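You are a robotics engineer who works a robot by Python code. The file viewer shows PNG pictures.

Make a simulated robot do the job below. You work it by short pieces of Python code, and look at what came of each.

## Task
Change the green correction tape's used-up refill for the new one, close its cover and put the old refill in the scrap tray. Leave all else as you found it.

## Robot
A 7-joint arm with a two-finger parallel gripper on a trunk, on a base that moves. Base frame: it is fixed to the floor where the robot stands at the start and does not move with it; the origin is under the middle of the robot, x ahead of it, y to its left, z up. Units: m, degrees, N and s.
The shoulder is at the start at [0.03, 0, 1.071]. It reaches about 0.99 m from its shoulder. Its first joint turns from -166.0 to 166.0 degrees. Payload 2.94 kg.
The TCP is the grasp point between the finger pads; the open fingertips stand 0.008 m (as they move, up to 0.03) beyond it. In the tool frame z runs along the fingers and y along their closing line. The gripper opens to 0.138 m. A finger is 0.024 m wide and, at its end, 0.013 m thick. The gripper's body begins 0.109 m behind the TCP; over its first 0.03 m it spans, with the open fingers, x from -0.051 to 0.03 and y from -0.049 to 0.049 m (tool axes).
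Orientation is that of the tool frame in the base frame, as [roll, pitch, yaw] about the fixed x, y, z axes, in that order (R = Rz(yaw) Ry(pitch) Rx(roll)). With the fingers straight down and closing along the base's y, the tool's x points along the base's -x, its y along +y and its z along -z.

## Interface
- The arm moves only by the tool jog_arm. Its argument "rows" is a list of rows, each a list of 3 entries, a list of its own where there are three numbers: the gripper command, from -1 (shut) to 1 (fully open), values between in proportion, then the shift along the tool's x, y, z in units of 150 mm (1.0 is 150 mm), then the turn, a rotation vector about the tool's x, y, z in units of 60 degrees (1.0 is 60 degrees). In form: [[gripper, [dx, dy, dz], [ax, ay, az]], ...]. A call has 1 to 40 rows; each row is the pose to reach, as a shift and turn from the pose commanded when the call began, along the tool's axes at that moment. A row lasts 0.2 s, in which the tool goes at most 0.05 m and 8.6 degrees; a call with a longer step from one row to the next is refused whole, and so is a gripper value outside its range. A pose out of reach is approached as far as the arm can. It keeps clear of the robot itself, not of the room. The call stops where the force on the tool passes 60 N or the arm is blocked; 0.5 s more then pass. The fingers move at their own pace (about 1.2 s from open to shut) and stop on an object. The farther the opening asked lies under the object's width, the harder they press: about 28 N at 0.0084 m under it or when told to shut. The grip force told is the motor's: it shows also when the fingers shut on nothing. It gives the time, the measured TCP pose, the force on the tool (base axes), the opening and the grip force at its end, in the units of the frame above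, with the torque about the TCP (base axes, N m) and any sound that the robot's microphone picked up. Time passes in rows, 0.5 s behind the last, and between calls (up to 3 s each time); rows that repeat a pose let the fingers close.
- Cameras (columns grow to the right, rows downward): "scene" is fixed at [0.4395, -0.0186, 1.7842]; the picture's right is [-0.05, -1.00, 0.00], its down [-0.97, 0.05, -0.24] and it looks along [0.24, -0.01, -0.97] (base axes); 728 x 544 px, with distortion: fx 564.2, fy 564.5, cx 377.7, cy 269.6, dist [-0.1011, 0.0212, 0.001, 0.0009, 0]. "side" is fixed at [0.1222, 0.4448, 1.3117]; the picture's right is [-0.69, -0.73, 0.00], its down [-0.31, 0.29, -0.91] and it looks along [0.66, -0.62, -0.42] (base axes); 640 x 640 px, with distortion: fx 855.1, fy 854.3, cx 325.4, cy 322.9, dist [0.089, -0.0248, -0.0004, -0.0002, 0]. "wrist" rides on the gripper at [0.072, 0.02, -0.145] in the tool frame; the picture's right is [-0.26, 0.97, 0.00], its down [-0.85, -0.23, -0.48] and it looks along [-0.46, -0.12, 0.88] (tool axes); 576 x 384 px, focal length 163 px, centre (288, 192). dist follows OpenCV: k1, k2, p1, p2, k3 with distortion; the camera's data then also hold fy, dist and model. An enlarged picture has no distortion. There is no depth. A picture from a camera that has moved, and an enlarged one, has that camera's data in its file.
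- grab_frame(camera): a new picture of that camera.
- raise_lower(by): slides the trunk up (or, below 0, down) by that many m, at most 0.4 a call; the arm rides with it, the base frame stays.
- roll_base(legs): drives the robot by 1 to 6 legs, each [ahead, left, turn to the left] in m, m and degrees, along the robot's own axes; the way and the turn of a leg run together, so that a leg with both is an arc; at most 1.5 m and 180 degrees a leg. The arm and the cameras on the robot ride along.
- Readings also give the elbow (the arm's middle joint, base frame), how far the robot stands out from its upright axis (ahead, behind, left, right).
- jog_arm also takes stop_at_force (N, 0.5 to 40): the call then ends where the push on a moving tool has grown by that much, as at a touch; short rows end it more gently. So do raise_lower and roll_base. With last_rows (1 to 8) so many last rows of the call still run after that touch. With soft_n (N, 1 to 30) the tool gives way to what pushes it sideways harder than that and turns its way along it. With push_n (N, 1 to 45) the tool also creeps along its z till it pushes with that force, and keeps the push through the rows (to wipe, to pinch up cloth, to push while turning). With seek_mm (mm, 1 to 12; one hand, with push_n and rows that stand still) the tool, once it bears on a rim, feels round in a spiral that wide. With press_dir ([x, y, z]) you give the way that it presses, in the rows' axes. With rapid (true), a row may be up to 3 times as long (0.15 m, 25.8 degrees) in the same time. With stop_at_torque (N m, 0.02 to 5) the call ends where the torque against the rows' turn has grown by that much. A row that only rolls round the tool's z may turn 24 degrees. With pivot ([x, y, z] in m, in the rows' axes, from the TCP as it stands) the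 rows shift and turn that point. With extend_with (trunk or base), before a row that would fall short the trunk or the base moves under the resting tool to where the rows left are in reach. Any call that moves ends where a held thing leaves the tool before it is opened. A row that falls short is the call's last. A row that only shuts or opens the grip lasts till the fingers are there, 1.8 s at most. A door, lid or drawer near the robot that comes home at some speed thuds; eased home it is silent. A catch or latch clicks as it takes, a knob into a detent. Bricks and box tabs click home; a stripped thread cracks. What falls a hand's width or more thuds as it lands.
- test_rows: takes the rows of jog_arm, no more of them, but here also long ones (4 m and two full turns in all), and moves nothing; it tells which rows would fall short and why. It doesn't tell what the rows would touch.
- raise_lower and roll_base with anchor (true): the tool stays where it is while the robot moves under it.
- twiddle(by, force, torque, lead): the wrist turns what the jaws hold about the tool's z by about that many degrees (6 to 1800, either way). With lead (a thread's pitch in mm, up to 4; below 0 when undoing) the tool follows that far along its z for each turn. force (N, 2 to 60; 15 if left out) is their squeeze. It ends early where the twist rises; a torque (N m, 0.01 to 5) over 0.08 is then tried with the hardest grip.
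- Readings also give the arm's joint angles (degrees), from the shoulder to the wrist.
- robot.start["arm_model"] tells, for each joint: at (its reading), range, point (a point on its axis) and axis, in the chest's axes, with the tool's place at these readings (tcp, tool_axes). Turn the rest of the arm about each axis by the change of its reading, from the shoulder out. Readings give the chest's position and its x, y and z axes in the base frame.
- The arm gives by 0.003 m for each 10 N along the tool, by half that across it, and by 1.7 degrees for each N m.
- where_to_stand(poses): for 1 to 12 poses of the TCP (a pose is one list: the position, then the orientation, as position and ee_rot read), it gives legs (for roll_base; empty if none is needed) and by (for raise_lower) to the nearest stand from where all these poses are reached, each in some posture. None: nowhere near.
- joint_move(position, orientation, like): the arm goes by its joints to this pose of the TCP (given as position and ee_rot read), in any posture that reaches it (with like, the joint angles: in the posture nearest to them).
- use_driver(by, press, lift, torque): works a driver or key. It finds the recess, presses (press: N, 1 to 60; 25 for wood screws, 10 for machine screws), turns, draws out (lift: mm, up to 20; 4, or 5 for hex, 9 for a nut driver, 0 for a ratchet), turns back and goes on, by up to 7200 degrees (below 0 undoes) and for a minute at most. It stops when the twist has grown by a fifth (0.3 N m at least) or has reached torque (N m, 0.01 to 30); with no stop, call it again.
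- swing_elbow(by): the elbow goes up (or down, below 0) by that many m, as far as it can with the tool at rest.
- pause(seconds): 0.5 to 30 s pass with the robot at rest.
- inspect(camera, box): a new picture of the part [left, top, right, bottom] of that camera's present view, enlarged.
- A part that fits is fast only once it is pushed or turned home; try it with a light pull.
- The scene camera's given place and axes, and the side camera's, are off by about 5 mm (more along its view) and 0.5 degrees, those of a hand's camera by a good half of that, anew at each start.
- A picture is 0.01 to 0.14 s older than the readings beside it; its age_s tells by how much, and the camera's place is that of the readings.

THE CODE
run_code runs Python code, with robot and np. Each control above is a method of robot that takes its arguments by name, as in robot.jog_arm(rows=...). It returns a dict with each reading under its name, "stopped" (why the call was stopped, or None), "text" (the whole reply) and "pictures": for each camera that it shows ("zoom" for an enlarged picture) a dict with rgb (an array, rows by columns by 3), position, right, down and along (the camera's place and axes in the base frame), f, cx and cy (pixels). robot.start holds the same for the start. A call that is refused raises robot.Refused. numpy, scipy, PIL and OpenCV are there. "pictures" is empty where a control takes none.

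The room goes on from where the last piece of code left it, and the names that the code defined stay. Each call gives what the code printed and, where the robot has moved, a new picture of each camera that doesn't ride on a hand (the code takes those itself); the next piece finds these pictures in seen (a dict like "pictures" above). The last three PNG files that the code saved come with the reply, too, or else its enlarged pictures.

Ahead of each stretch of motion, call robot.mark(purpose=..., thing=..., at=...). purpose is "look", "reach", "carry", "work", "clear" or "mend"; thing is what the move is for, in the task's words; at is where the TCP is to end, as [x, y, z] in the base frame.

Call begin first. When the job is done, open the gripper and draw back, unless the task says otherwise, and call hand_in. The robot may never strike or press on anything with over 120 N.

Request:
begin()

```text
The code runs in /workdir/runs/start0.
clock: 0.0
position: [0.4301, 0.0359, 1.1033]
ee_rot: [-179.9, 0.0, 180.0]
ft_force: [0.7, 0.3, -0.3]
wrist_torque: [0.01, -0.01, 0.0]
grip_width: 0.138
grasp_force: 0.1
joint angles: [2.7, 3.4, 8.2, 101.1, -0.5, 75.6, 5.6]
elbow: [0.0869, 0.002, 1.4278]
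trunk travel left (down, up): [-0.291, 0.162]
robot x, y, heading: [0.0027, 0.0006, -0.3]
stands out: [0.482, 0.283, 0.283, 0.283]
chest position: [-0.0005, -0.0001, 1.0709]
chest axes: [[1.0, 0.0, 0.0], [0.0, 1.0, 0.0], [0.0, 0.0, 1.0]]
at 0 s; pictures: scene, side
```

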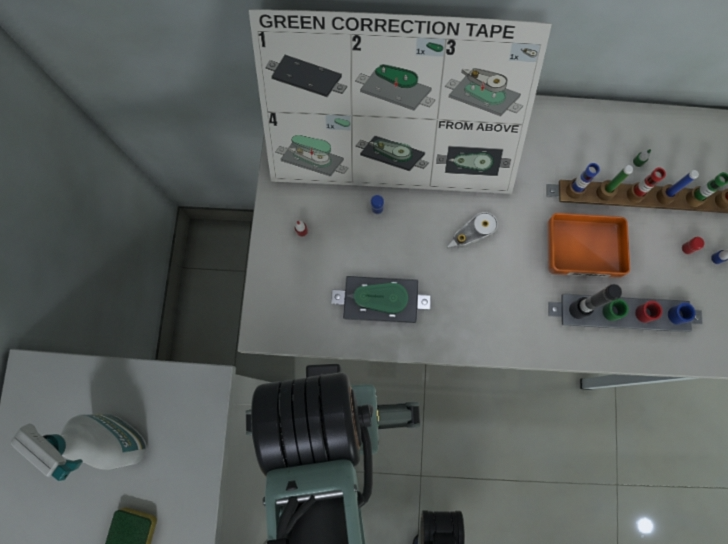

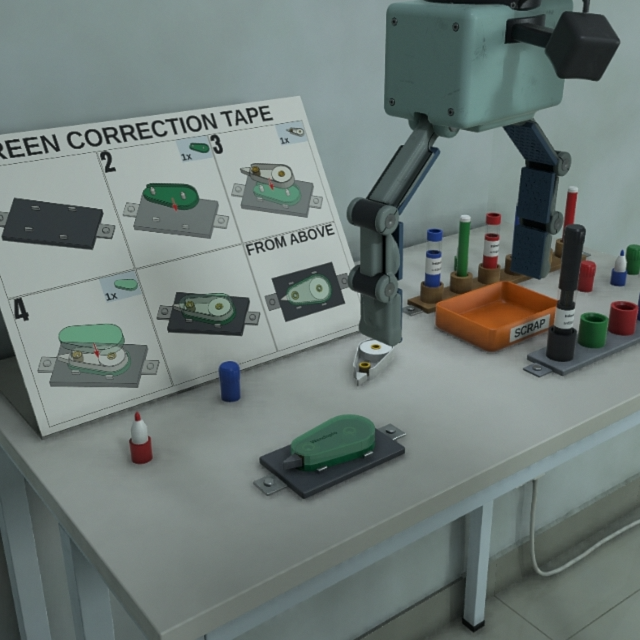

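```python
from PIL import Image
import cv2
print(robot.start.keys())
print(robot.start['arm_model'])
def save(p,name):
    Image.fromarray(np.asarray(p['rgb']).astype(np.uint8)).save(name)
def zoom(cam,box,name):
    r=robot.inspect(camera=cam,box=box)
    p=r['pictures']['zoom']
    save(p,name)
    return p
z1=zoom('scene',[250,5,550,200],'z1.png')
z2=zoom('scene',[325,255,440,340],'z2.png')
z3=zoom('side',[245,385,415,515],'z3.png')
print({k:v for k,v in z1.items() if k!='rgb'}, z1['rgb'].shape)
```

```text
dict_keys(['stopped', 'text', 'clock', 'position', 'ee_rot', 'ft_force', 'wrist_torque', 'grip_width', 'grasp_force', 'joint angles', 'elbow', 'trunk travel left (down, up)', 'robot x, y, heading', 'stands out', 'chest position', 'chest axes', 'pictures', 'arm_model'])
{'at': [2.68, 3.38, 8.21, 101.09, -0.5, 75.56, 5.64], 'range': [[-164.0, 164.0], [-84.0, 118.0], [-147.0, 147.0], [2.0, 147.0], [-164.0, 164.0], [-115.0, 115.0], [-172.0, 172.0]], 'point': [[0.03, 0.0, -0.14], [0.03, 0.0, 0.0], [0.0364, -0.0003, 0.1078], [0.0852, 0.0023, 0.3574], [0.2016, 0.0135, 0.3626], [0.431, 0.0362, 0.3033], [0.431, 0.0362, 0.2333]], 'axis': [[0.0, 0.0, -1.0], [0.0467, 0.9989, 0.0], [0.0588, -0.0027, 0.9983], [-0.0962, 0.9953, 0.0084], [0.9638, 0.0952, -0.2492], [-0.0983, 0.9952, -0.0001], [0.0001, -0.0001, -1.0]], 'slides': [False, False, False, False, False, False, False], 'tcp': [0.431, 0.0361, 0.0313], 'tool_axes': [[-1.0, 0.0, -0.0001], [0.0, 1.0, -0.0001], [0.0001, -0.0001, -1.0]]}
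{'position': array([ 0.4395, -0.0186,  1.7842]), 'right': array([-0.0515, -0.9987,  0.    ]), 'down': array([-0.9701,  0.05  , -0.2377]), 'along': array([ 0.2373, -0.0122, -0.9713]), 'f': 1327.6, 'cx': 309.6, 'cy': 675.0, 'age_s': 0.07} (543, 728, 3)
at 0 s; pictures: z1.png, z2.png, z3.png
```

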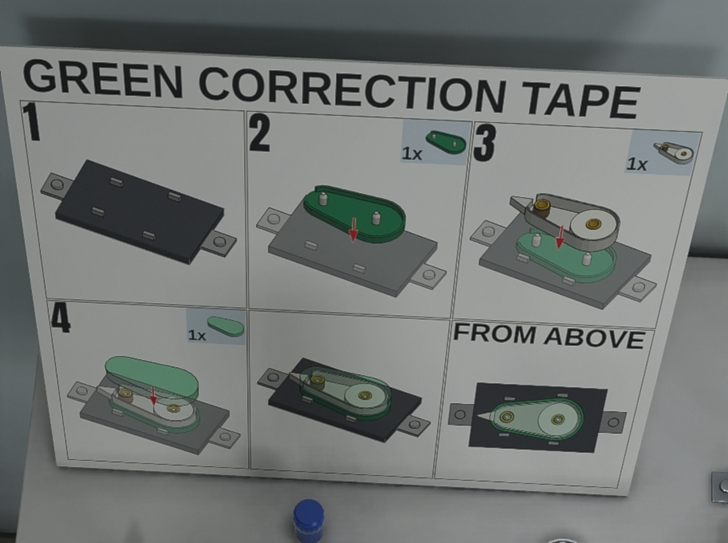

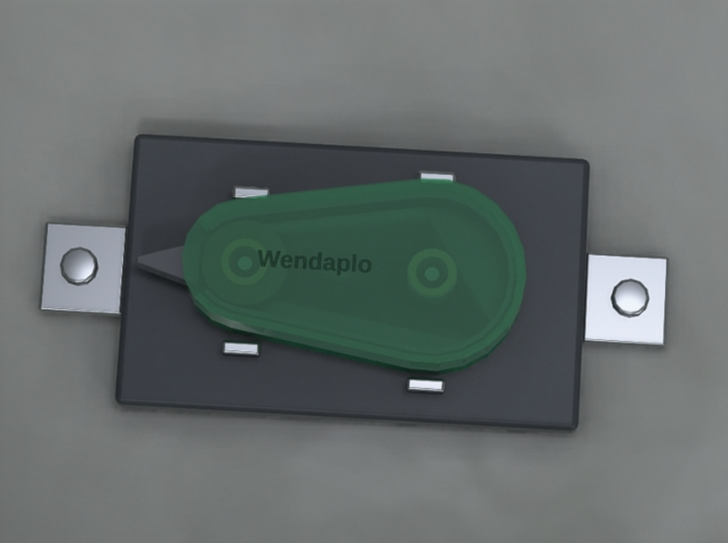

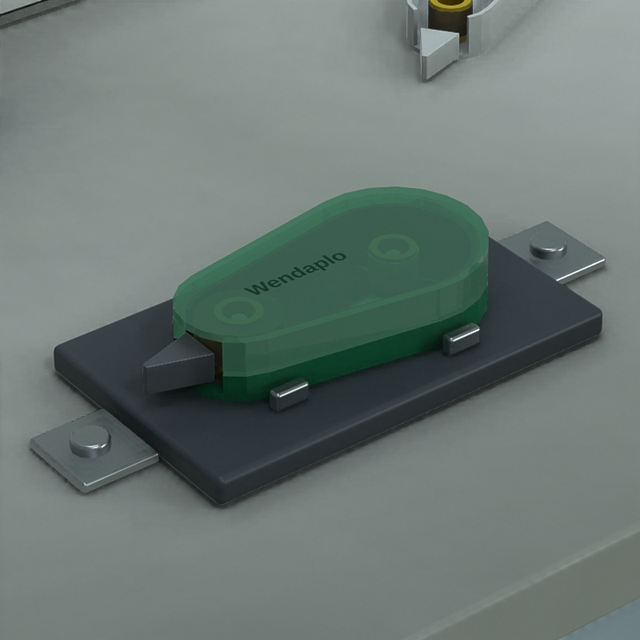

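```python
z4=zoom('scene',[435,200,510,260],'z4.png')
z5=zoom('side',[330,320,420,400],'z5.png')
z6=zoom('scene',[350,35,545,125],'z6.png')
```

```text
at 0 s; pictures: z4.png, z5.png, z6.png
```

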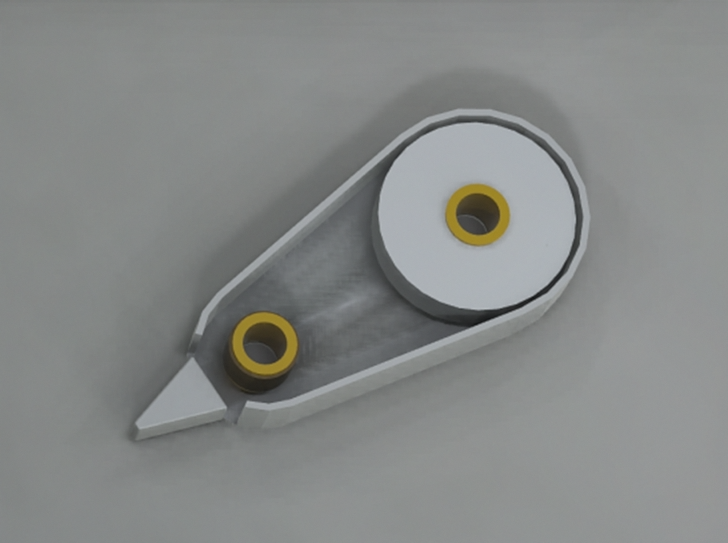

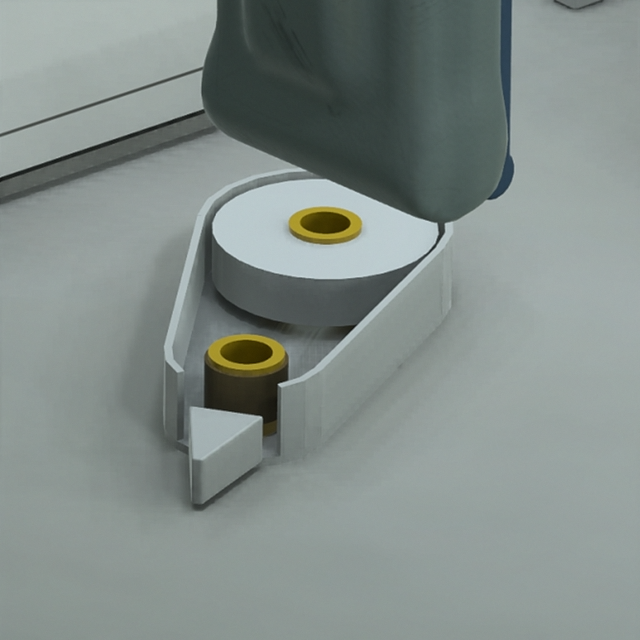

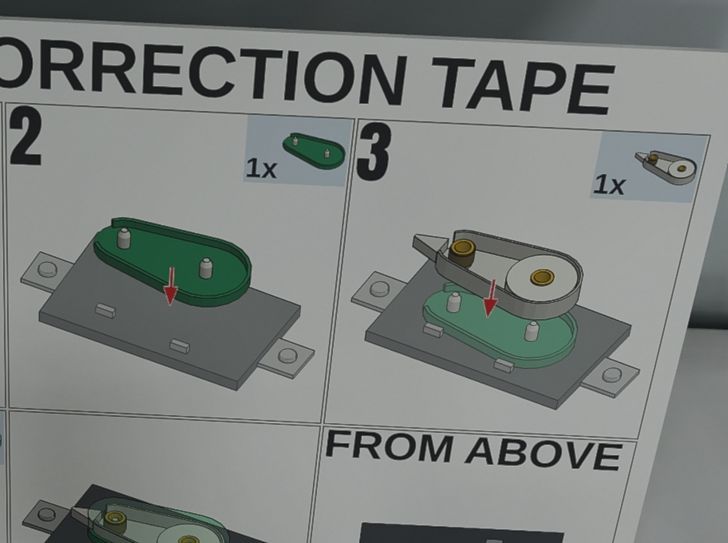

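```python
z7=zoom('side',[110,130,340,260],'z7.png')
z8=zoom('side',[20,260,270,410],'z8.png')
w0=robot.grab_frame(camera='wrist')['pictures']['wrist']; save(w0,'w0.png')
print({k:v for k,v in w0.items() if k!='rgb'})
for c,p in robot.start['pictures'].items(): print(c,{k:v for k,v in p.items() if k!='rgb'})
```

```text
{'position': array([0.3597, 0.0546, 1.2479]), 'right': array([ 0.2636,  0.9647, -0.0017]), 'down': array([ 0.8485, -0.2311,  0.476 ]), 'along': array([ 0.4589, -0.1269, -0.8794]), 'f': 162.6, 'cx': 288.0, 'cy': 192.0, 'age_s': 0.054}
scene {'position': array([ 0.4395, -0.0186,  1.7842]), 'right': array([-0.0515, -0.9987,  0.    ]), 'down': array([-0.9701,  0.05  , -0.2377]), 'along': array([ 0.2373, -0.0122, -0.9713]), 'f': 564.2, 'cx': 377.7, 'cy': 269.6, 'fy': 564.5, 'dist': array([-0.1011,  0.0212,  0.001 ,  0.0009,  0.    ]), 'model': 'radial', 'age_s': 0.07}
wrist {'position': array([0.3597, 0.0546, 1.2479]), 'right': array([ 0.2636,  0.9647, -0.0017]), 'down': array([ 0.8485, -0.2311,  0.476 ]), 'along': array([ 0.4589, -0.1269, -0.8794]), 'f': 162.6, 'cx': 288.0, 'cy': 192.0, 'age_s': 0.054}
side {'position': array([0.1222, 0.4448, 1.3117]), 'right': array([-0.6854, -0.7282,  0.    ]), 'down': array([-0.3068,  0.2888, -0.9069]), 'along': array([ 0.6604, -0.6216, -0.4213]), 'f': 855.1, 'cx': 325.4, 'cy': 322.9, 'fy': 854.3, 'dist': array([ 0.089 , -0.0248, -0.0004, -0.0002,  0.    ]), 'model': 'radial', 'age_s': 0.108}
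at 0 s; pictures: z7.png, z8.png, w0.png
```

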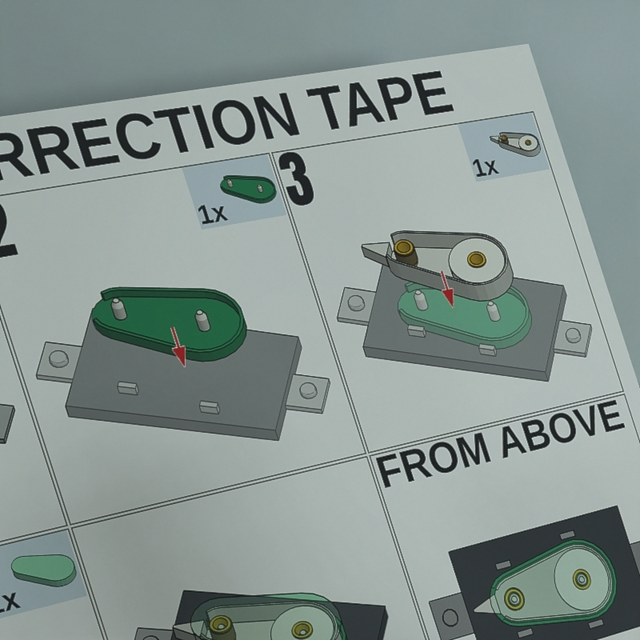

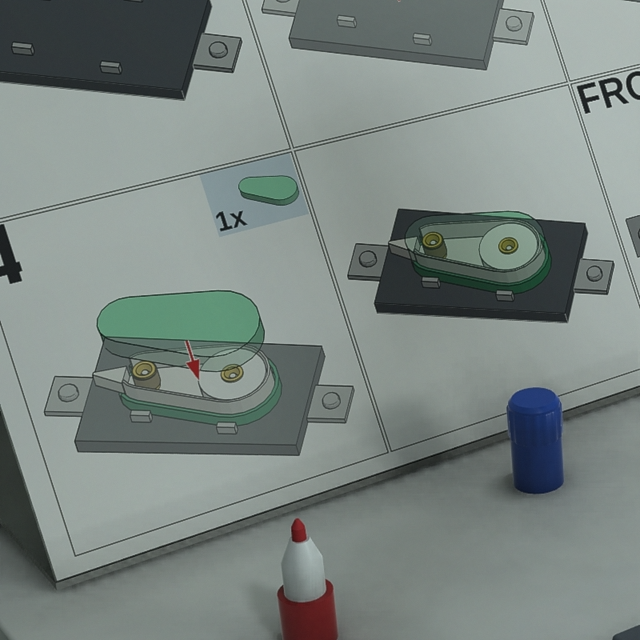

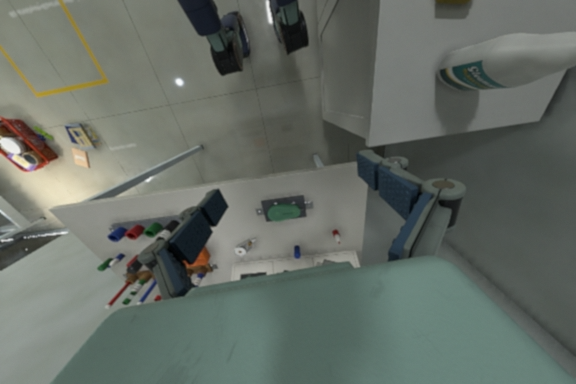

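```python
def ray(p,u,v):
    if 'dist' in p:
        K=np.array([[p['f'],0,p['cx']],[0,p.get('fy',p['f']),p['cy']],[0,0,1]])
        x,y=cv2.undistortPoints(np.array([[[u,v]]],float),K,np.array(p['dist']))[0,0]
    else:
        x=(u-p['cx'])/p['f']; y=(v-p['cy'])/p['f']
    d=x*np.array(p['right'])+y*np.array(p['down'])+np.array(p['along'])
    return np.array(p['position'],float), d/np.linalg.norm(d)
def tri(*obs):
    A=np.zeros((3,3));b=np.zeros(3);rs=[]
    for p,u,v in obs:
        o,d=ray(p,u,v); M=np.eye(3)-np.outer(d,d); A+=M;b+=M@o; rs.append((o,M))
    X=np.linalg.solve(A,b)
    return X,[round(float(np.linalg.norm(M@(X-o)))*1000,1) for o,M in rs]
def onz(p,u,v,z):
    o,d=ray(p,u,v); return o+d*(z-o[2])/d[2]
def proj(p,X):
    X=np.atleast_2d(X)-np.array(p['position'])
    x=X@np.array(p['right']);y=X@np.array(p['down']);z=X@np.array(p['along'])
    x=x/z;y=y/z
    if 'dist' in p:
        k1,k2,p1,p2,k3=p['dist'];r2=x*x+y*y;k=1+k1*r2+k2*r2**2+k3*r2**3
        x,y=x*k+2*p1*x*y+p2*(r2+2*x*x), y*k+p1*(r2+2*y*y)+2*p2*x*y
    return np.stack([p['f']*x+p['cx'],p.get('fy',p['f'])*y+p['cy']],1)
np.set_printoptions(precision=4,suppress=True)
for n,a,b in [('boltL',(79,266),(90,436)),('boltR',(630,298),(548,240)),('plate NL',(118,400),(221,481)),('plate FL',(138,136),(55,350)),('plate NR',(577,426),(601,312)),('hubS',(245,262),(239,312)),('hubB',(432,273),(393,248)),('tip',(138,261),(145,366))]:
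    print(n,*tri((z2,*a),(z3,*b)))
for n,a,b in [('newB',(477,214),(325,224)),('newS',(263,343),(246,353)),('newtip',(137,425),(197,459))]:
    print(n,*tri((z4,*a),(z5,*b)))
wz=zoom('wrist',[245,180,325,235],'wz.png')
wz2=zoom('wrist',[215,225,275,265],'wz2.png')
print({k:v for k,v in wz.items() if k!='rgb'})
```

```text
boltL [0.6242 0.0405 0.8554] [1.4, 1.4]
boltR [ 0.6084 -0.1047  0.8557] [1.8, 1.8]
plate NL [0.5875 0.0313 0.8572] [1.3, 1.3]
plate FL [0.6587 0.0234 0.8553] [1.2, 1.2]
plate NR [ 0.575  -0.0883  0.8564] [1.7, 1.7]
hubS [ 0.6196 -0.0038  0.873 ] [1.4, 1.4]
hubB [ 0.6144 -0.0522  0.873 ] [1.6, 1.6]
tip [0.6222 0.0243 0.8689] [1.5, 1.5]
newB [ 0.7384 -0.2187  0.861 ] [1.5, 1.5]
newS [ 0.7146 -0.1755  0.8616] [1.4, 1.4]
newtip [ 0.7009 -0.1508  0.8571] [1.4, 1.4]
{'position': array([0.3597, 0.0546, 1.2479]), 'right': array([ 0.2636,  0.9647, -0.0017]), 'down': array([ 0.8485, -0.2311,  0.476 ]), 'along': array([ 0.4589, -0.1269, -0.8794]), 'f': 1135.5, 'cx': 308.9, 'cy': 83.8, 'age_s': 0.054}
at 0 s; pictures: wz.png, wz2.png
```

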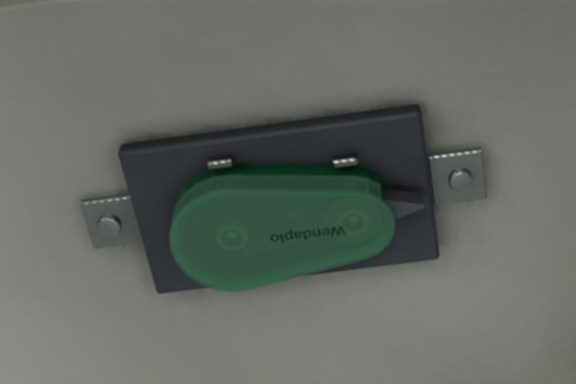

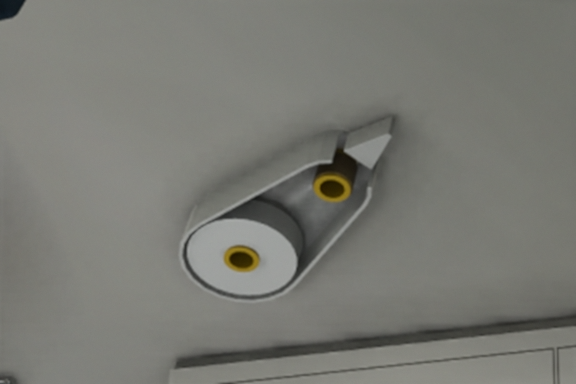

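```python
for n,a,b,c in [('boltL',(79,266),(90,436),(461,181)),('boltR',(630,298),(548,240),(109,227)),('hubS',(245,262),(239,312),(353,222)),('hubB',(432,273),(393,248),(232,236))]:
    print(n,*tri((z2,*a),(z3,*b),(wz,*c)), *tri((z2,*a),(wz,*c)), *tri((z3,*b),(wz,*c)))
for n,a,b,c in [('newB',(477,214),(325,224),(241,259)),('newS',(263,343),(246,353),(332,187))]:
    print(n,*tri((z4,*a),(z5,*b),(wz2,*c)))
z9=zoom('side',[275,410,345,490],'z9.png')
z10=zoom('side',[320,400,390,480],'z10.png')
z11=zoom('scene',[343,272,417,326],'z11.png')
```

```text
boltL [0.6233 0.0429 0.8571] [3.5, 0.2, 3.5] [0.6238 0.043  0.8559] [3.5, 3.5] [0.6202 0.0463 0.8612] [0.7, 0.7]
boltR [ 0.6084 -0.1035  0.8557] [2.6, 1.2, 1.9] [ 0.6087 -0.1041  0.8534] [2.2, 2.2] [ 0.6068 -0.1003  0.8585] [0.1, 0.1]
hubS [ 0.6192 -0.0018  0.8742] [3.1, 0.2, 3.0] [ 0.6194 -0.0018  0.8736] [3.1, 3.1] [0.6169 0.0013 0.8775] [0.8, 0.8]
hubB [ 0.6141 -0.0505  0.8735] [2.9, 0.8, 2.6] [ 0.6146 -0.0508  0.8713] [2.7, 2.7] [ 0.6118 -0.047   0.8769] [0.3, 0.3]
newB [ 0.7387 -0.218   0.862 ] [2.2, 0.9, 1.6]
newS [ 0.7148 -0.1746  0.8622] [2.2, 0.7, 1.6]
at 0 s; pictures: z9.png, z10.png, z11.png
```

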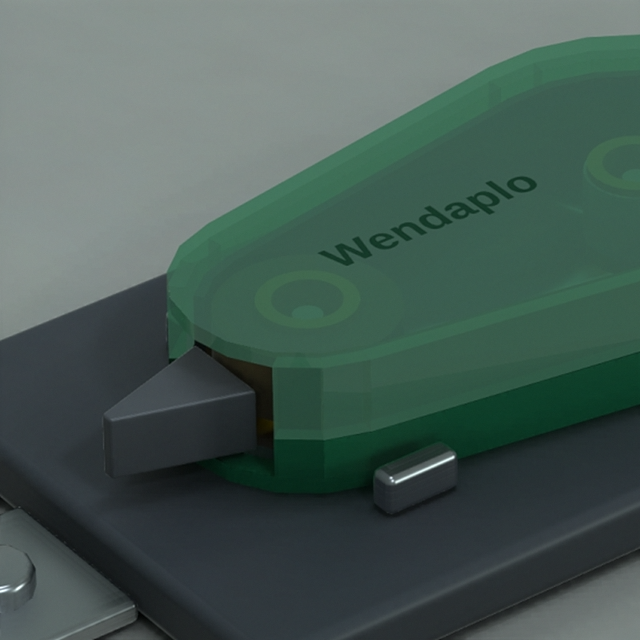

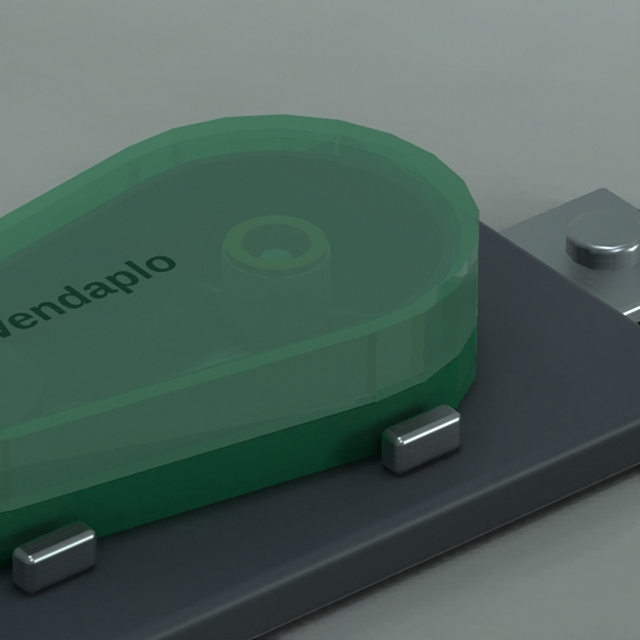

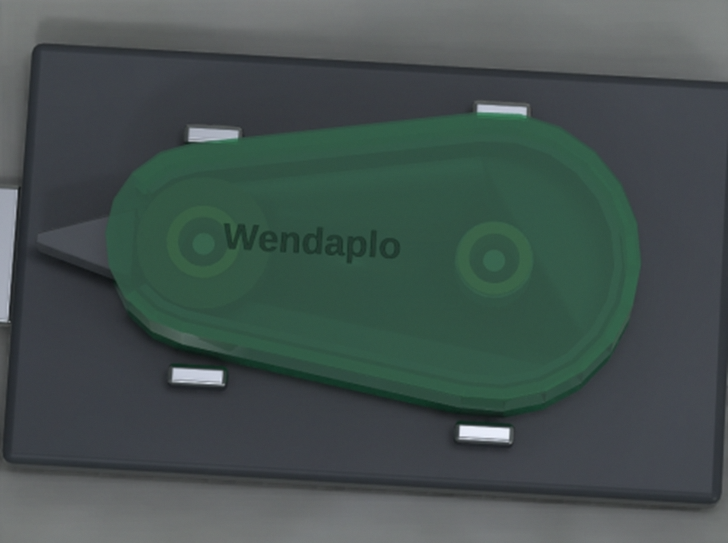

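```python
S0=robot.start['pictures']['scene']; D0=robot.start['pictures']['side']
g1=zoom('side',[335,110,585,360],'g1.png')
g2=zoom('scene',[535,200,645,290],'g2.png')
g3=zoom('side',[425,215,605,385],'g3.png')
gs=robot.inspect(camera='scene',box=[235,355,435,475])['pictures']['zoom']
gwl=robot.inspect(camera='wrist',box=[160,180,256,244])['pictures']['zoom']
gwr=robot.inspect(camera='wrist',box=[340,140,436,204])['pictures']['zoom']
gw3=robot.inspect(camera='wrist',box=[275,215,371,279])['pictures']['zoom']
for n,uv in [('tableNL',(238,352)),('tableNR',(727,376)),('signBL',(271,182)),('signBR',(512,193)),('blue',(377,208)),('red',(301,231)),('tray',(589,246))]:
    print(n,onz(S0,*uv,0.85))
print('cab corner',tri((S0,236,366),(w0,368,147)))
print('sign TR',tri((S0,551,24),(D0,301,96)))
print(robot.where_to_stand(poses=[[0.614,-0.05,0.89,180,0,84],[0.739,-0.218,0.88,180,0,119],[0.739,-0.218,0.95,180,0,119],[0.68,-0.39,0.95,180,0,100],[0.62,0.10,0.88,180,0,84]])['text'])
```

```text
tableNL [0.5392 0.2085 0.85  ]
tableNR [ 0.4525 -0.6115  0.85  ]
signBL [0.8382 0.1516 0.85  ]
signBR [ 0.7954 -0.2758  0.85  ]
blue [ 0.7788 -0.0348  0.85  ]
red [0.7436 0.0993 0.85  ]
tray [ 0.6912 -0.401   0.85  ]
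cab corner (array([0.5167, 0.2281, 0.807 ]), [6.4, 6.4])
sign TR (array([ 0.9477, -0.2899,  1.1143]), [0.0, 0.0])
legs: [[0.225, -0.075, 0.0]]
by: 0.0
at 0 s; pictures: scene, side, g1.png, g2.png, g3.png
```

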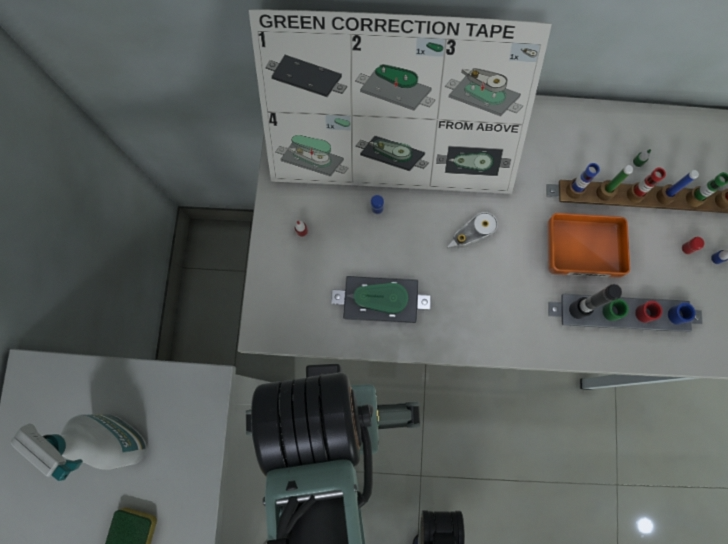

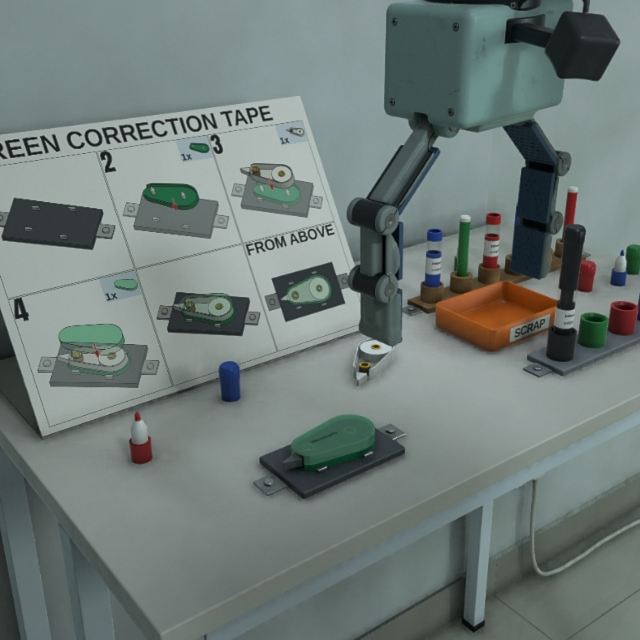

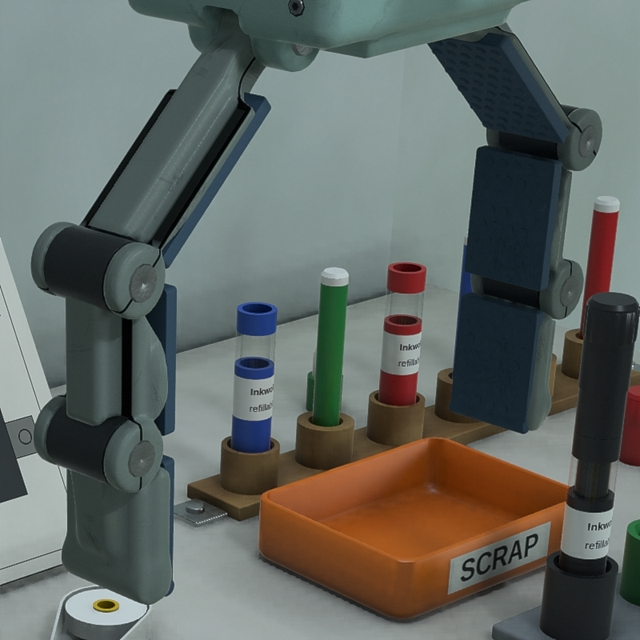

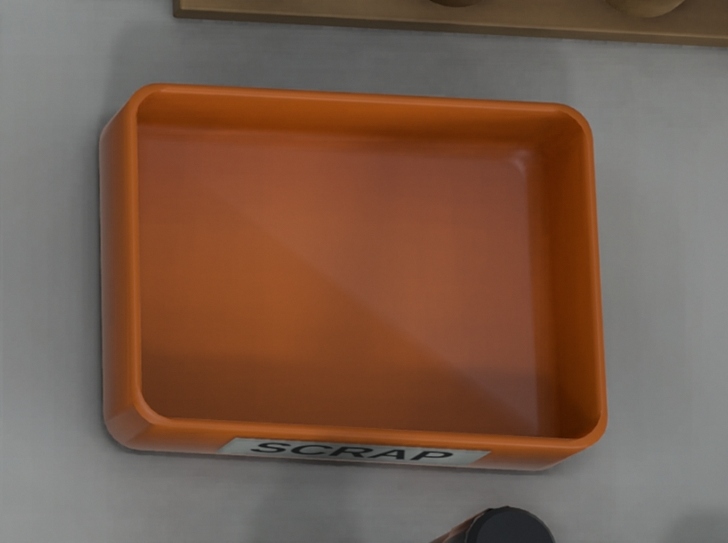

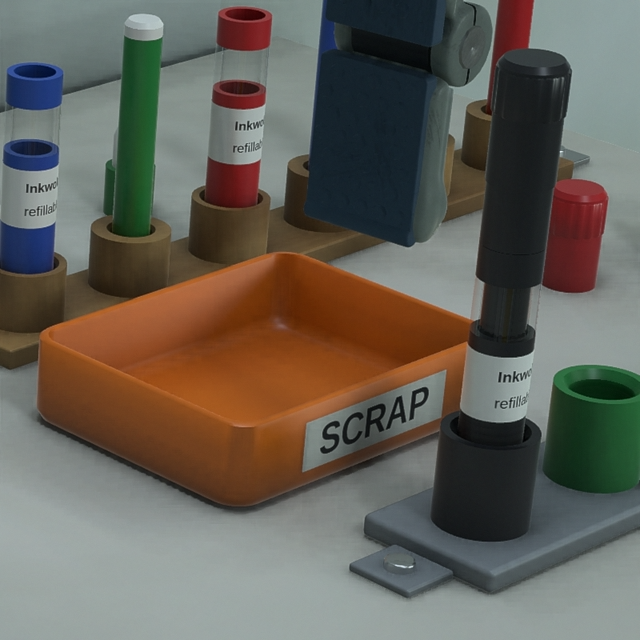

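```python
from scipy.spatial.transform import Rotation as Rot, Slerp
def Rof(e): return Rot.from_euler('xyz',e,degrees=True).as_matrix()
def Rdown(h): return Rof([180,0,h])   # h: heading of tool x
ST={'p':np.array(robot.start['position']),'R':Rof(robot.start['ee_rot']),'g':1.0}
LOG=[]
def gcmd(w): return float(np.clip(2*w/0.138-1,-1,1))
def row(p,R,g):
    d=ST['R'].T@(np.array(p)-ST['p'])/0.15
    a=Rot.from_matrix(ST['R'].T@R).as_rotvec(degrees=True)/60
    return [float(g),[float(x) for x in d],[float(x) for x in a]]
sh=np.array([0.15,-0.08,0])
T=[([0.614,-0.05,0.96],84),([0.614,-0.05,0.89],84),([0.62,0.10,0.875],84),([0.62,-0.22,0.875],95),([0.739,-0.218,0.875],119),([0.739,-0.218,0.95],119),([0.69,-0.41,0.97],84),([0.69,-0.41,0.88],84)]
print(robot.test_rows(rows=[row(np.array(p)-sh,Rdown(h),1) for p,h in T])['text'])
print('wheels',onz(w0,230,60,0.08),onz(w0,292,35,0.08),onz(S0,441,530,0.1))
print('cab foot',onz(w0,323,120,0.0),onz(w0,322,0,0.0),'leg',onz(w0,316,155,0))
print('tray rim',[tri((g2,*a),(g3,*b)) for a,b in [((143,416),(243,423)),((141,93),(45,332)),((582,112),(287,255))]])
print('black marker top',tri((S0,614,292),(D0,574,229)),'blue',tri((S0,594,168),(D0,435,231)),'green',tri((S0,629,169),(D0,465,216)))
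```

```text
every row is in reach
wheels [ 0.0607 -0.207   0.08  ] [0.051  0.1592 0.08  ] [ 0.0887 -0.1786  0.1   ]
cab foot [0.5198 0.2641 0.    ] [-0.0626  0.3555  0.    ] leg [ 0.7528  0.1706 -0.    ]
tray rim [(array([ 0.6479, -0.3225,  0.8818]), [2.1, 2.1]), (array([ 0.7426, -0.3348,  0.8804]), [1.6, 1.6]), (array([ 0.7315, -0.4615,  0.8774]), [1.7, 1.7])]
black marker top (array([ 0.581 , -0.3597,  1.012 ]), [3.2, 3.2]) blue (array([ 0.7958, -0.387 ,  0.9506]), [1.5, 1.5]) green (array([ 0.7884, -0.4398,  0.9608]), [2.4, 2.4])
at 0 s; pictures: scene, side
```

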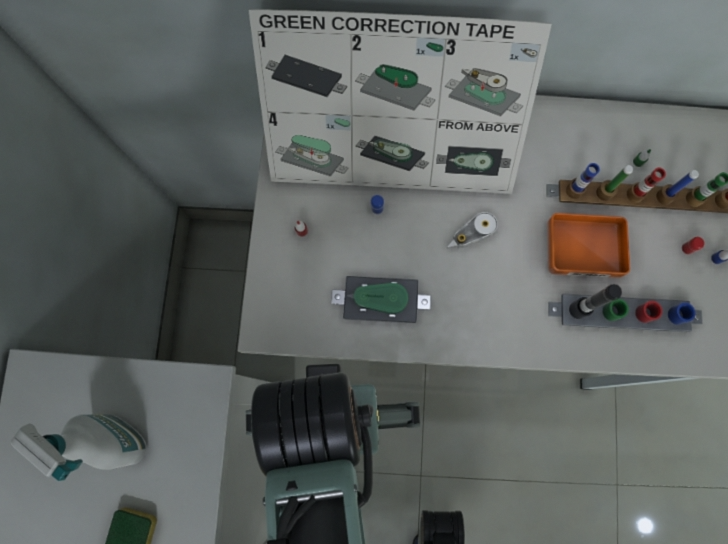

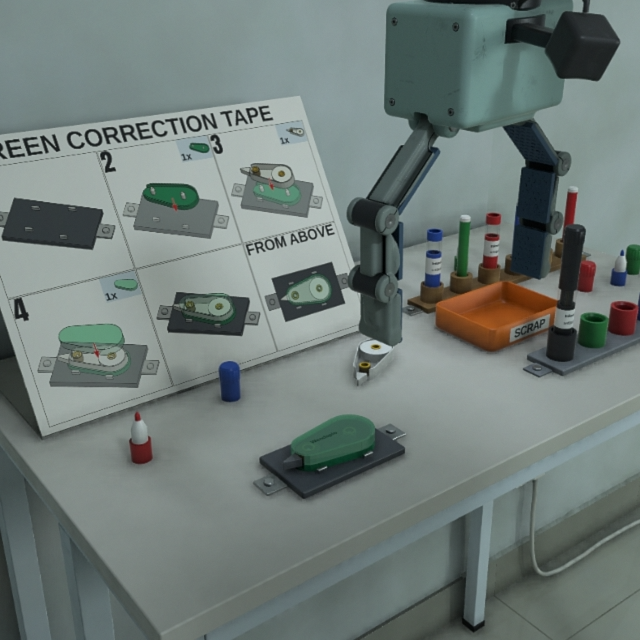

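```python
def insp(cam,box): return robot.inspect(camera=cam,box=[float(b) for b in box])['pictures']['zoom']
gb0=insp('side',[375,0,515,140]); gf0=insp('side',[335,190,495,350]); gf0b=insp('side',[480,140,620,280])
P0=dict(p=np.array(robot.start['position']),R=Rof(robot.start['ee_rot']))
robot.mark(purpose='reach',thing="green correction tape's cover",at=[0.58,-0.044,1.103])
r=robot.roll_base(legs=[[0.15,-0.08,0]])
print(r['text'])
ST['p']=np.array(r['position']);ST['R']=Rof(r['ee_rot'])
P1=dict(p=ST['p'].copy(),R=ST['R'].copy())
w1=robot.grab_frame(camera='wrist')['pictures']['wrist']; save(w1,'w1.png')
print({k:v for k,v in w1.items() if k!='rgb'})
```

```text
clock: 1.7
position: [0.5812, -0.044, 1.1026]
ee_rot: [-179.9, 0.0, 180.0]
ft_force: [0.9, 0.5, -0.3]
wrist_torque: [0.02, 0.01, -0.03]
grip_width: 0.138
grasp_force: 0.0
joint angles: [2.7, 3.4, 8.2, 101.1, -0.5, 75.6, 5.6]
elbow: [0.2367, -0.0777, 1.4277]
trunk travel left (down, up): [-0.291, 0.162]
robot x, y, heading: [0.15, -0.0799, 0.1]
stands out: [0.482, 0.283, 0.283, 0.283]
chest position: [0.1499, -0.0806, 1.0708]
chest axes: [[1.0, 0.0, -0.0001], [0.0, 1.0, 0.0], [0.0001, 0.0, 1.0]]
{'position': array([ 0.5091, -0.0259,  1.2482]), 'right': array([ 0.2628,  0.9649, -0.0005]), 'down': array([ 0.8492, -0.231 ,  0.4749]), 'along': array([ 0.4581, -0.1252, -0.8801]), 'f': 162.6, 'cx': 288.0, 'cy': 192.0, 'age_s': 0.039}
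at 2 s; pictures: scene, side, w1.png
```

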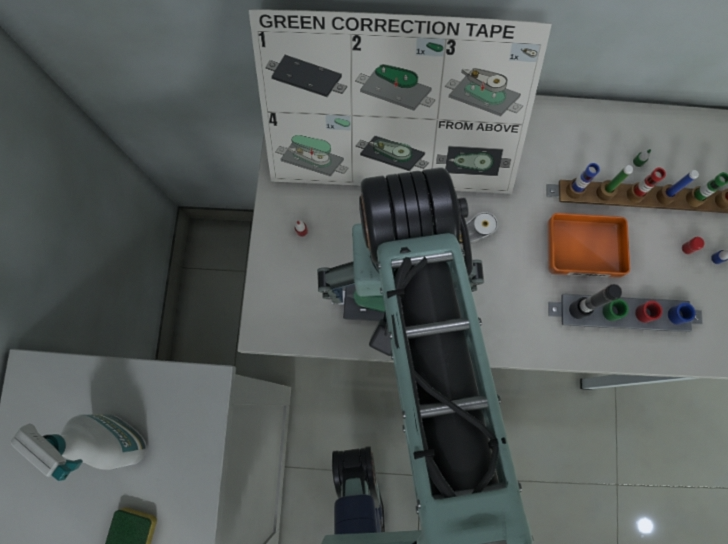

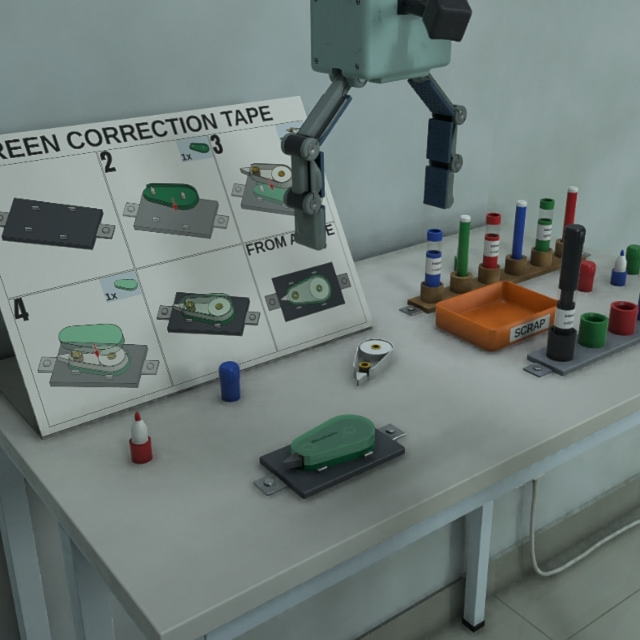

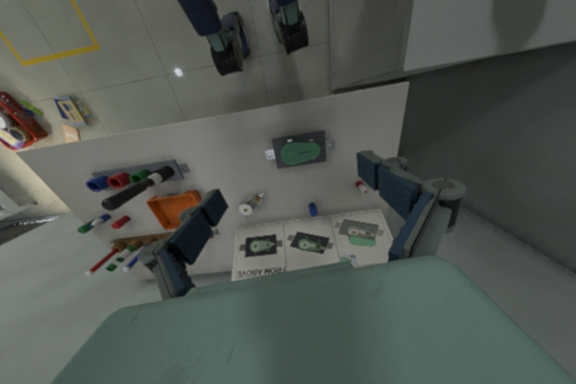

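```python
def wbox(w,X,hw=48):
    u,v=proj(w,X)[0]; return [u-hw,v-hw*2/3,u+hw,v+hw*2/3]
a1=insp('wrist',wbox(w1,[0.615,-0.03,0.865],42)); save(a1,'a1.png')
a2=insp('wrist',wbox(w1,[0.725,-0.195,0.86],30)); save(a2,'a2.png')
gb1=insp('side',[300,0,410,110]); gf1=insp('side',[260,130,380,250]); gf1b=insp('side',[390,100,500,210])
z5b=insp('side',[335,322,411,398]); save(z5b,'z5b.png')
```

```text
at 2 s; pictures: a1.png, a2.png, z5b.png
```

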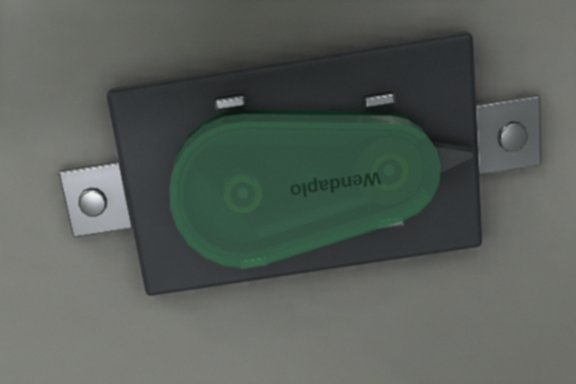

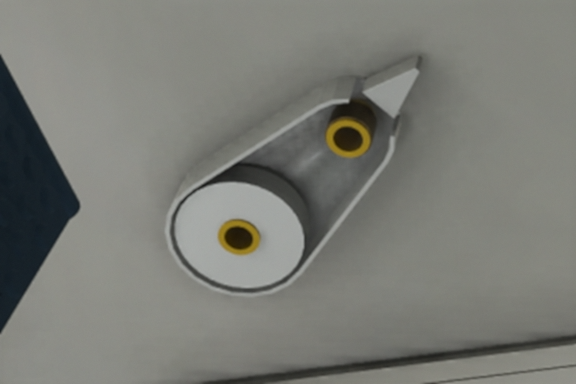

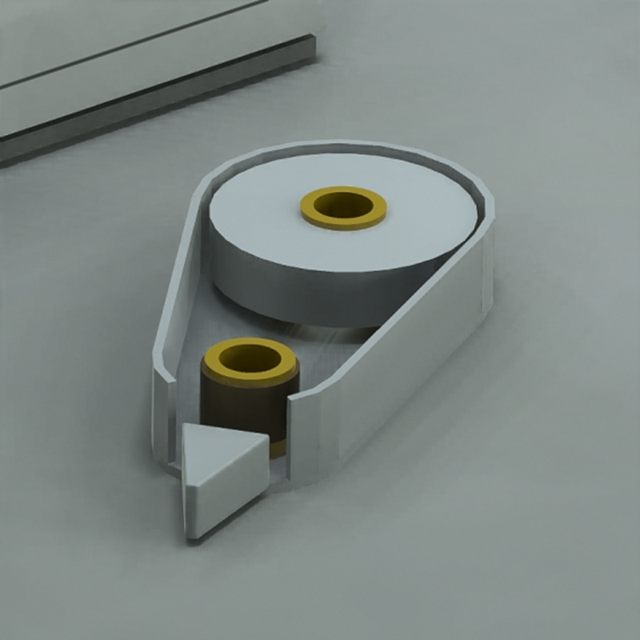

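```python
def rounded(pts,rad):
    pts=[np.array(p,float) for p in pts]; out=[pts[0]]
    for i in range(1,len(pts)-1):
        a,b,c=pts[i-1],pts[i],pts[i+1]
        la=np.linalg.norm(b-a);lc=np.linalg.norm(c-b)
        ra=min(rad,la*(0.98 if i==1 else 0.49));rc=min(rad,lc*(0.98 if i==len(pts)-2 else 0.49))
        s=b+(a-b)/la*ra;e=b+(c-b)/lc*rc
        for t in np.linspace(0,1,20): out.append((1-t)**2*s+2*t*(1-t)*b+t*t*e)
    out.append(pts[-1]); out=np.array(out)
    L=np.r_[0,np.cumsum(np.linalg.norm(np.diff(out,axis=0),axis=1))]
    return out,L
def plan(pts,R=None,g=None,n=None,v=0.12,rad=0.03,rwin=(0,1),gwin=(0,1),hold=0):
    R0=ST['R'];R=R0 if R is None else R; g0=ST['g']; g=g0 if g is None else g
    P,L=rounded([ST['p']]+list(pts),rad)
    rv=Rot.from_matrix(R0.T@R).as_rotvec()
    n=n or max(3,int(np.ceil(L[-1]/v/0.2)))
    while True:
        poses=[]
        for k in range(1,n+1):
            t=k/n; s=0.5-0.5*np.cos(np.pi*t)
            p=np.array([np.interp(s*L[-1],L,P[:,j]) for j in range(3)])
            a=np.clip((s-rwin[0])/(rwin[1]-rwin[0]),0,1)
            b=np.clip((t-gwin[0])/(gwin[1]-gwin[0]),0,1)
            poses.append((p,R0@Rot.from_rotvec(rv*a).as_matrix(),g0+(g-g0)*b))
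        prev=[(ST['p'],R0,g0)]+poses[:-1]
        if all(np.linalg.norm(a[0]-b[0])<0.048 and np.degrees(Rot.from_matrix(a[1].T@b[1]).magnitude())<8.4 for a,b in zip(prev,poses)): break
        n+=1
    return poses+[poses[-1]]*hold
def run(poses,**kw):
    r=robot.jog_arm(rows=[row(*q) for q in poses],**kw)
    if r['stopped']:
        ST['p']=np.array(r['position']);ST['R']=poses[-1][1] if kw.get('stop_at_force') else Rof(r['ee_rot'])
    else:
        ST['p']=poses[-1][0].copy();ST['R']=poses[-1][1].copy()
    ST['g']=poses[-1][2]
    LOG.append((ST['p'].copy(),ST['R'].copy(),{k:v for k,v in r.items() if k!='pictures'}))
    skip=('joint','elbow','trunk','robot x','stands','chest')
    print(' | '.join(l for l in r['text'].split('\n') if not l.startswith(skip)),'| stopped:',r['stopped'],'| meas-cmd mm',np.round((np.array(r['position'])-poses[-1][0])*1000,1))
    return r
for n,a,b,c,d in [('boltL',(79,266),(90,436),(461,181),(513,135)),('boltR',(630,298),(548,240),(109,227),(92,202)),('hubS',(245,262),(239,312),(353,222),(389,172)),('hubB',(432,273),(393,248),(232,236),(242,194))]:
    print(n,*tri((z3,*b),(wz,*c),(a1,*d)), *tri((wz,*c),(a1,*d)))
H=84.0
tgt=[0.613,-0.049,0.935]
robot.mark(purpose='reach',thing="green correction tape's cover",at=[0.613,-0.049,0.895])
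r=run(plan([[0.613,-0.049,1.0],tgt],R=Rdown(H),g=gcmd(0.066),rad=0.06,gwin=(0,0.8)))
print(r['joint angles'],r['chest position'],list(r['pictures']))
P2=dict(p=np.array(r['position']),R=Rof(r['ee_rot']))
w2=robot.grab_frame(camera='wrist')['pictures']['wrist']; save(w2,'w2.png')
b1=insp('wrist',wbox(w2,[0.615,-0.03,0.865],105)); save(b1,'b1.png')
b2=insp('side',[290,340,430,480]); save(b2,'b2.png')
```

```text
boltL [0.6175 0.0476 0.8637] [0.9, 1.8, 1.1] [0.6146 0.0468 0.8706] [0.0, 0.0]
boltR [ 0.6027 -0.0973  0.8625] [1.3, 1.7, 1.5] [ 0.5995 -0.0958  0.8699] [0.0, 0.0]
hubS [0.614  0.0031 0.8802] [1.0, 1.8, 1.0] [0.6112 0.0031 0.8871] [0.1, 0.1]
hubB [ 0.6088 -0.0451  0.8796] [0.8, 1.5, 1.1] [ 0.6061 -0.0446  0.8857] [0.0, 0.0]
clock: 5.5 | position: [0.6137, -0.0483, 0.9343] | ee_rot: [-179.9, 0.0, 84.1] | ft_force: [0.1, -0.4, -0.6] | wrist_torque: [0.02, 0.0, 0.01] | grip_width: 0.0676 | grasp_force: 0.0 | stopped: None | meas-cmd mm [ 0.7  0.7 -0.7]
[-6.0, 17.9, -2.1, 111.7, 0.8, 50.5, 99.3] [0.1504, -0.0809, 1.0708] []
at 6 s; pictures: scene, side, w2.png, b1.png, b2.png
```

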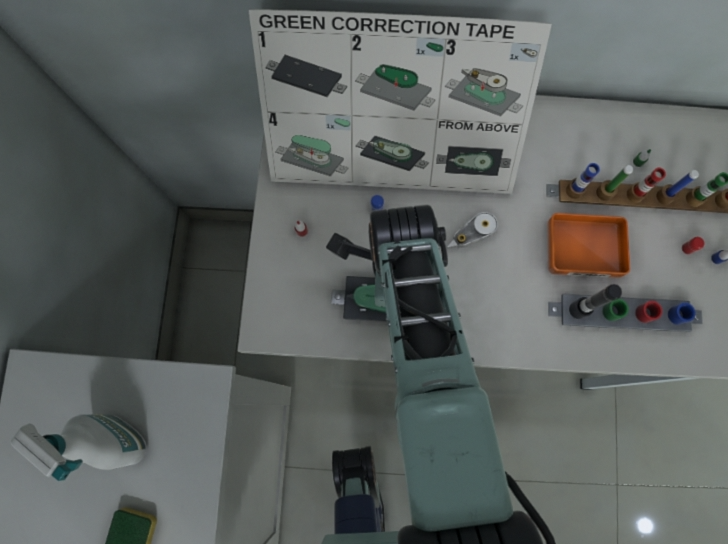

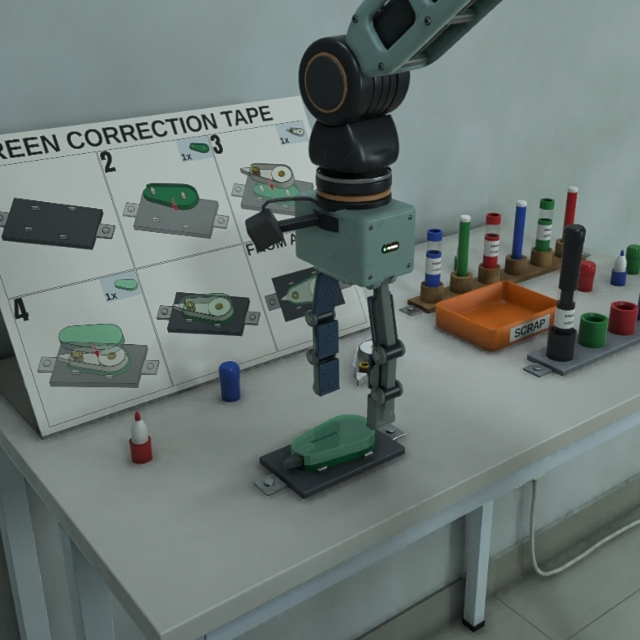

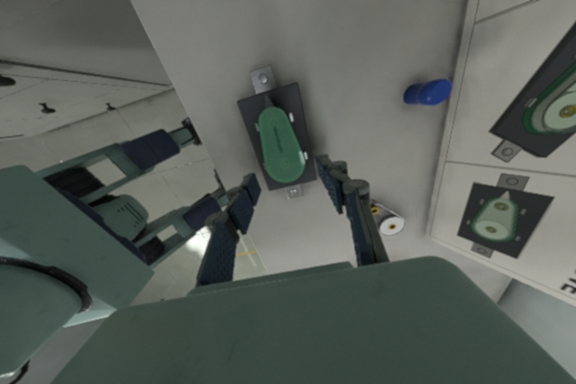

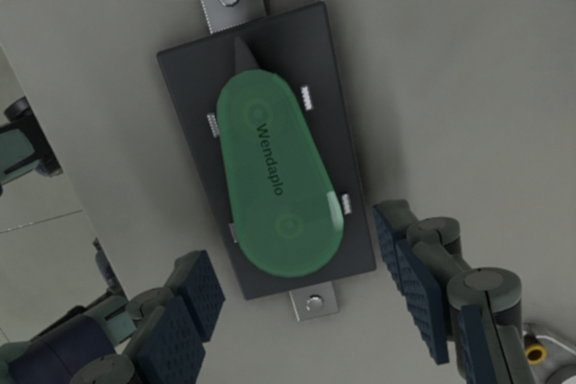

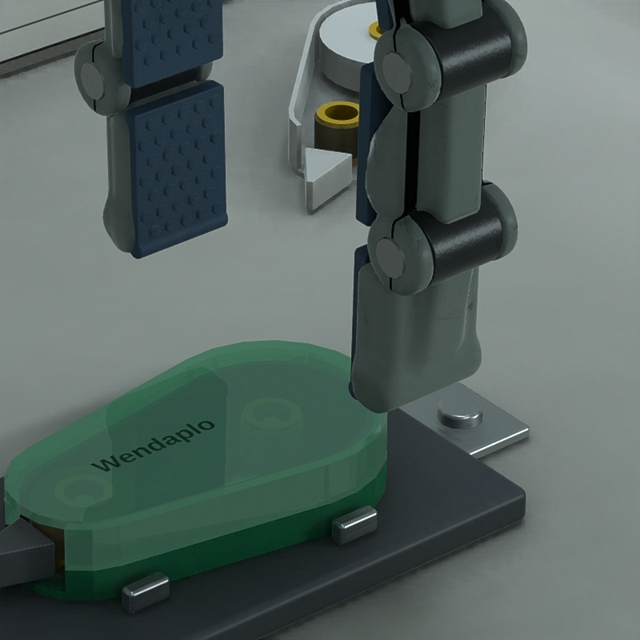

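```python
def montage(ps,name,cols=2):
    ims=[np.asarray(p['rgb'] if isinstance(p,dict) else p).astype(np.uint8) for p in ps]
    h=max(i.shape[0] for i in ims);w=max(i.shape[1] for i in ims)
    rows=(len(ims)+cols-1)//cols
    M=np.zeros((rows*h,cols*w,3),np.uint8)
    for k,i in enumerate(ims): M[(k//cols)*h:(k//cols)*h+i.shape[0],(k%cols)*w:(k%cols)*w+i.shape[1]]=i
    Image.fromarray(M).save(name)
c1=insp('wrist',[215,62,329,138]); save(c1,'c1.png')
c2=insp('wrist',[232,135,340,207]); save(c2,'c2.png')
c3=insp('wrist',[350,195,422,243]); save(c3,'c3.png')
for w,P in [(w0,P0),(w1,P1),(w2,P2)]:
    print(P['R'].T@(w['position']-P['p']), P['R'].T@w['right'],P['R'].T@w['along'])
```

```text
[ 0.0704  0.0184 -0.1446] [-0.2636  0.9647  0.    ] [-0.4589 -0.1254  0.8796]
[ 0.0721  0.0178 -0.1456] [-0.2628  0.9649 -0.0012] [-0.4581 -0.1237  0.8803]
[ 0.0707  0.0185 -0.1445] [-0.2596  0.9656  0.0007] [-0.4606 -0.1245  0.8788]
at 6 s; pictures: c1.png, c2.png, c3.png
```

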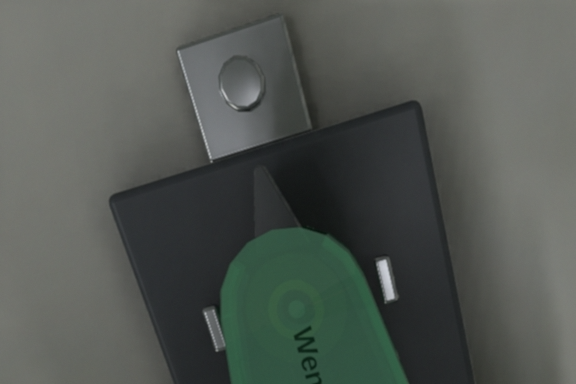

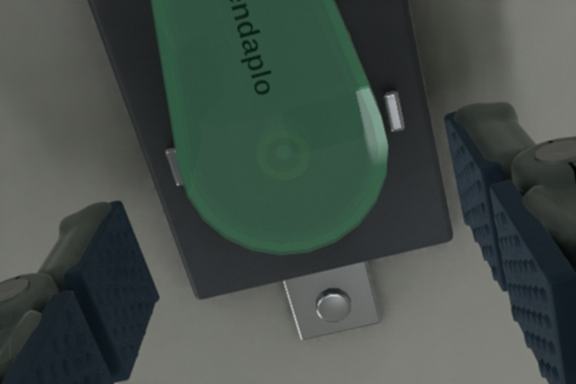

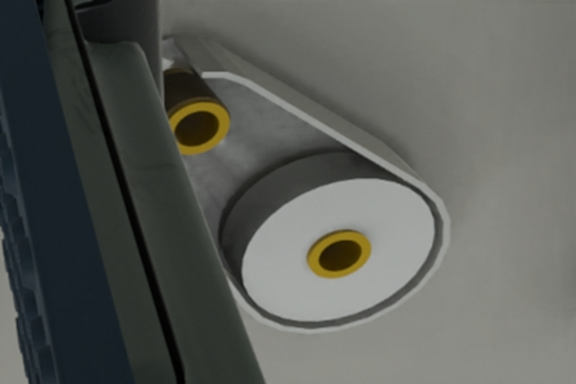

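```python
save(gf0b,'gf0b.png'); save(gf1b,'gf1b.png')
gf2=insp('side',[295,300,405,435]); save(gf2,'gf2.png')
```

```text
at 6 s; pictures: gf0b.png, gf1b.png, gf2.png
```

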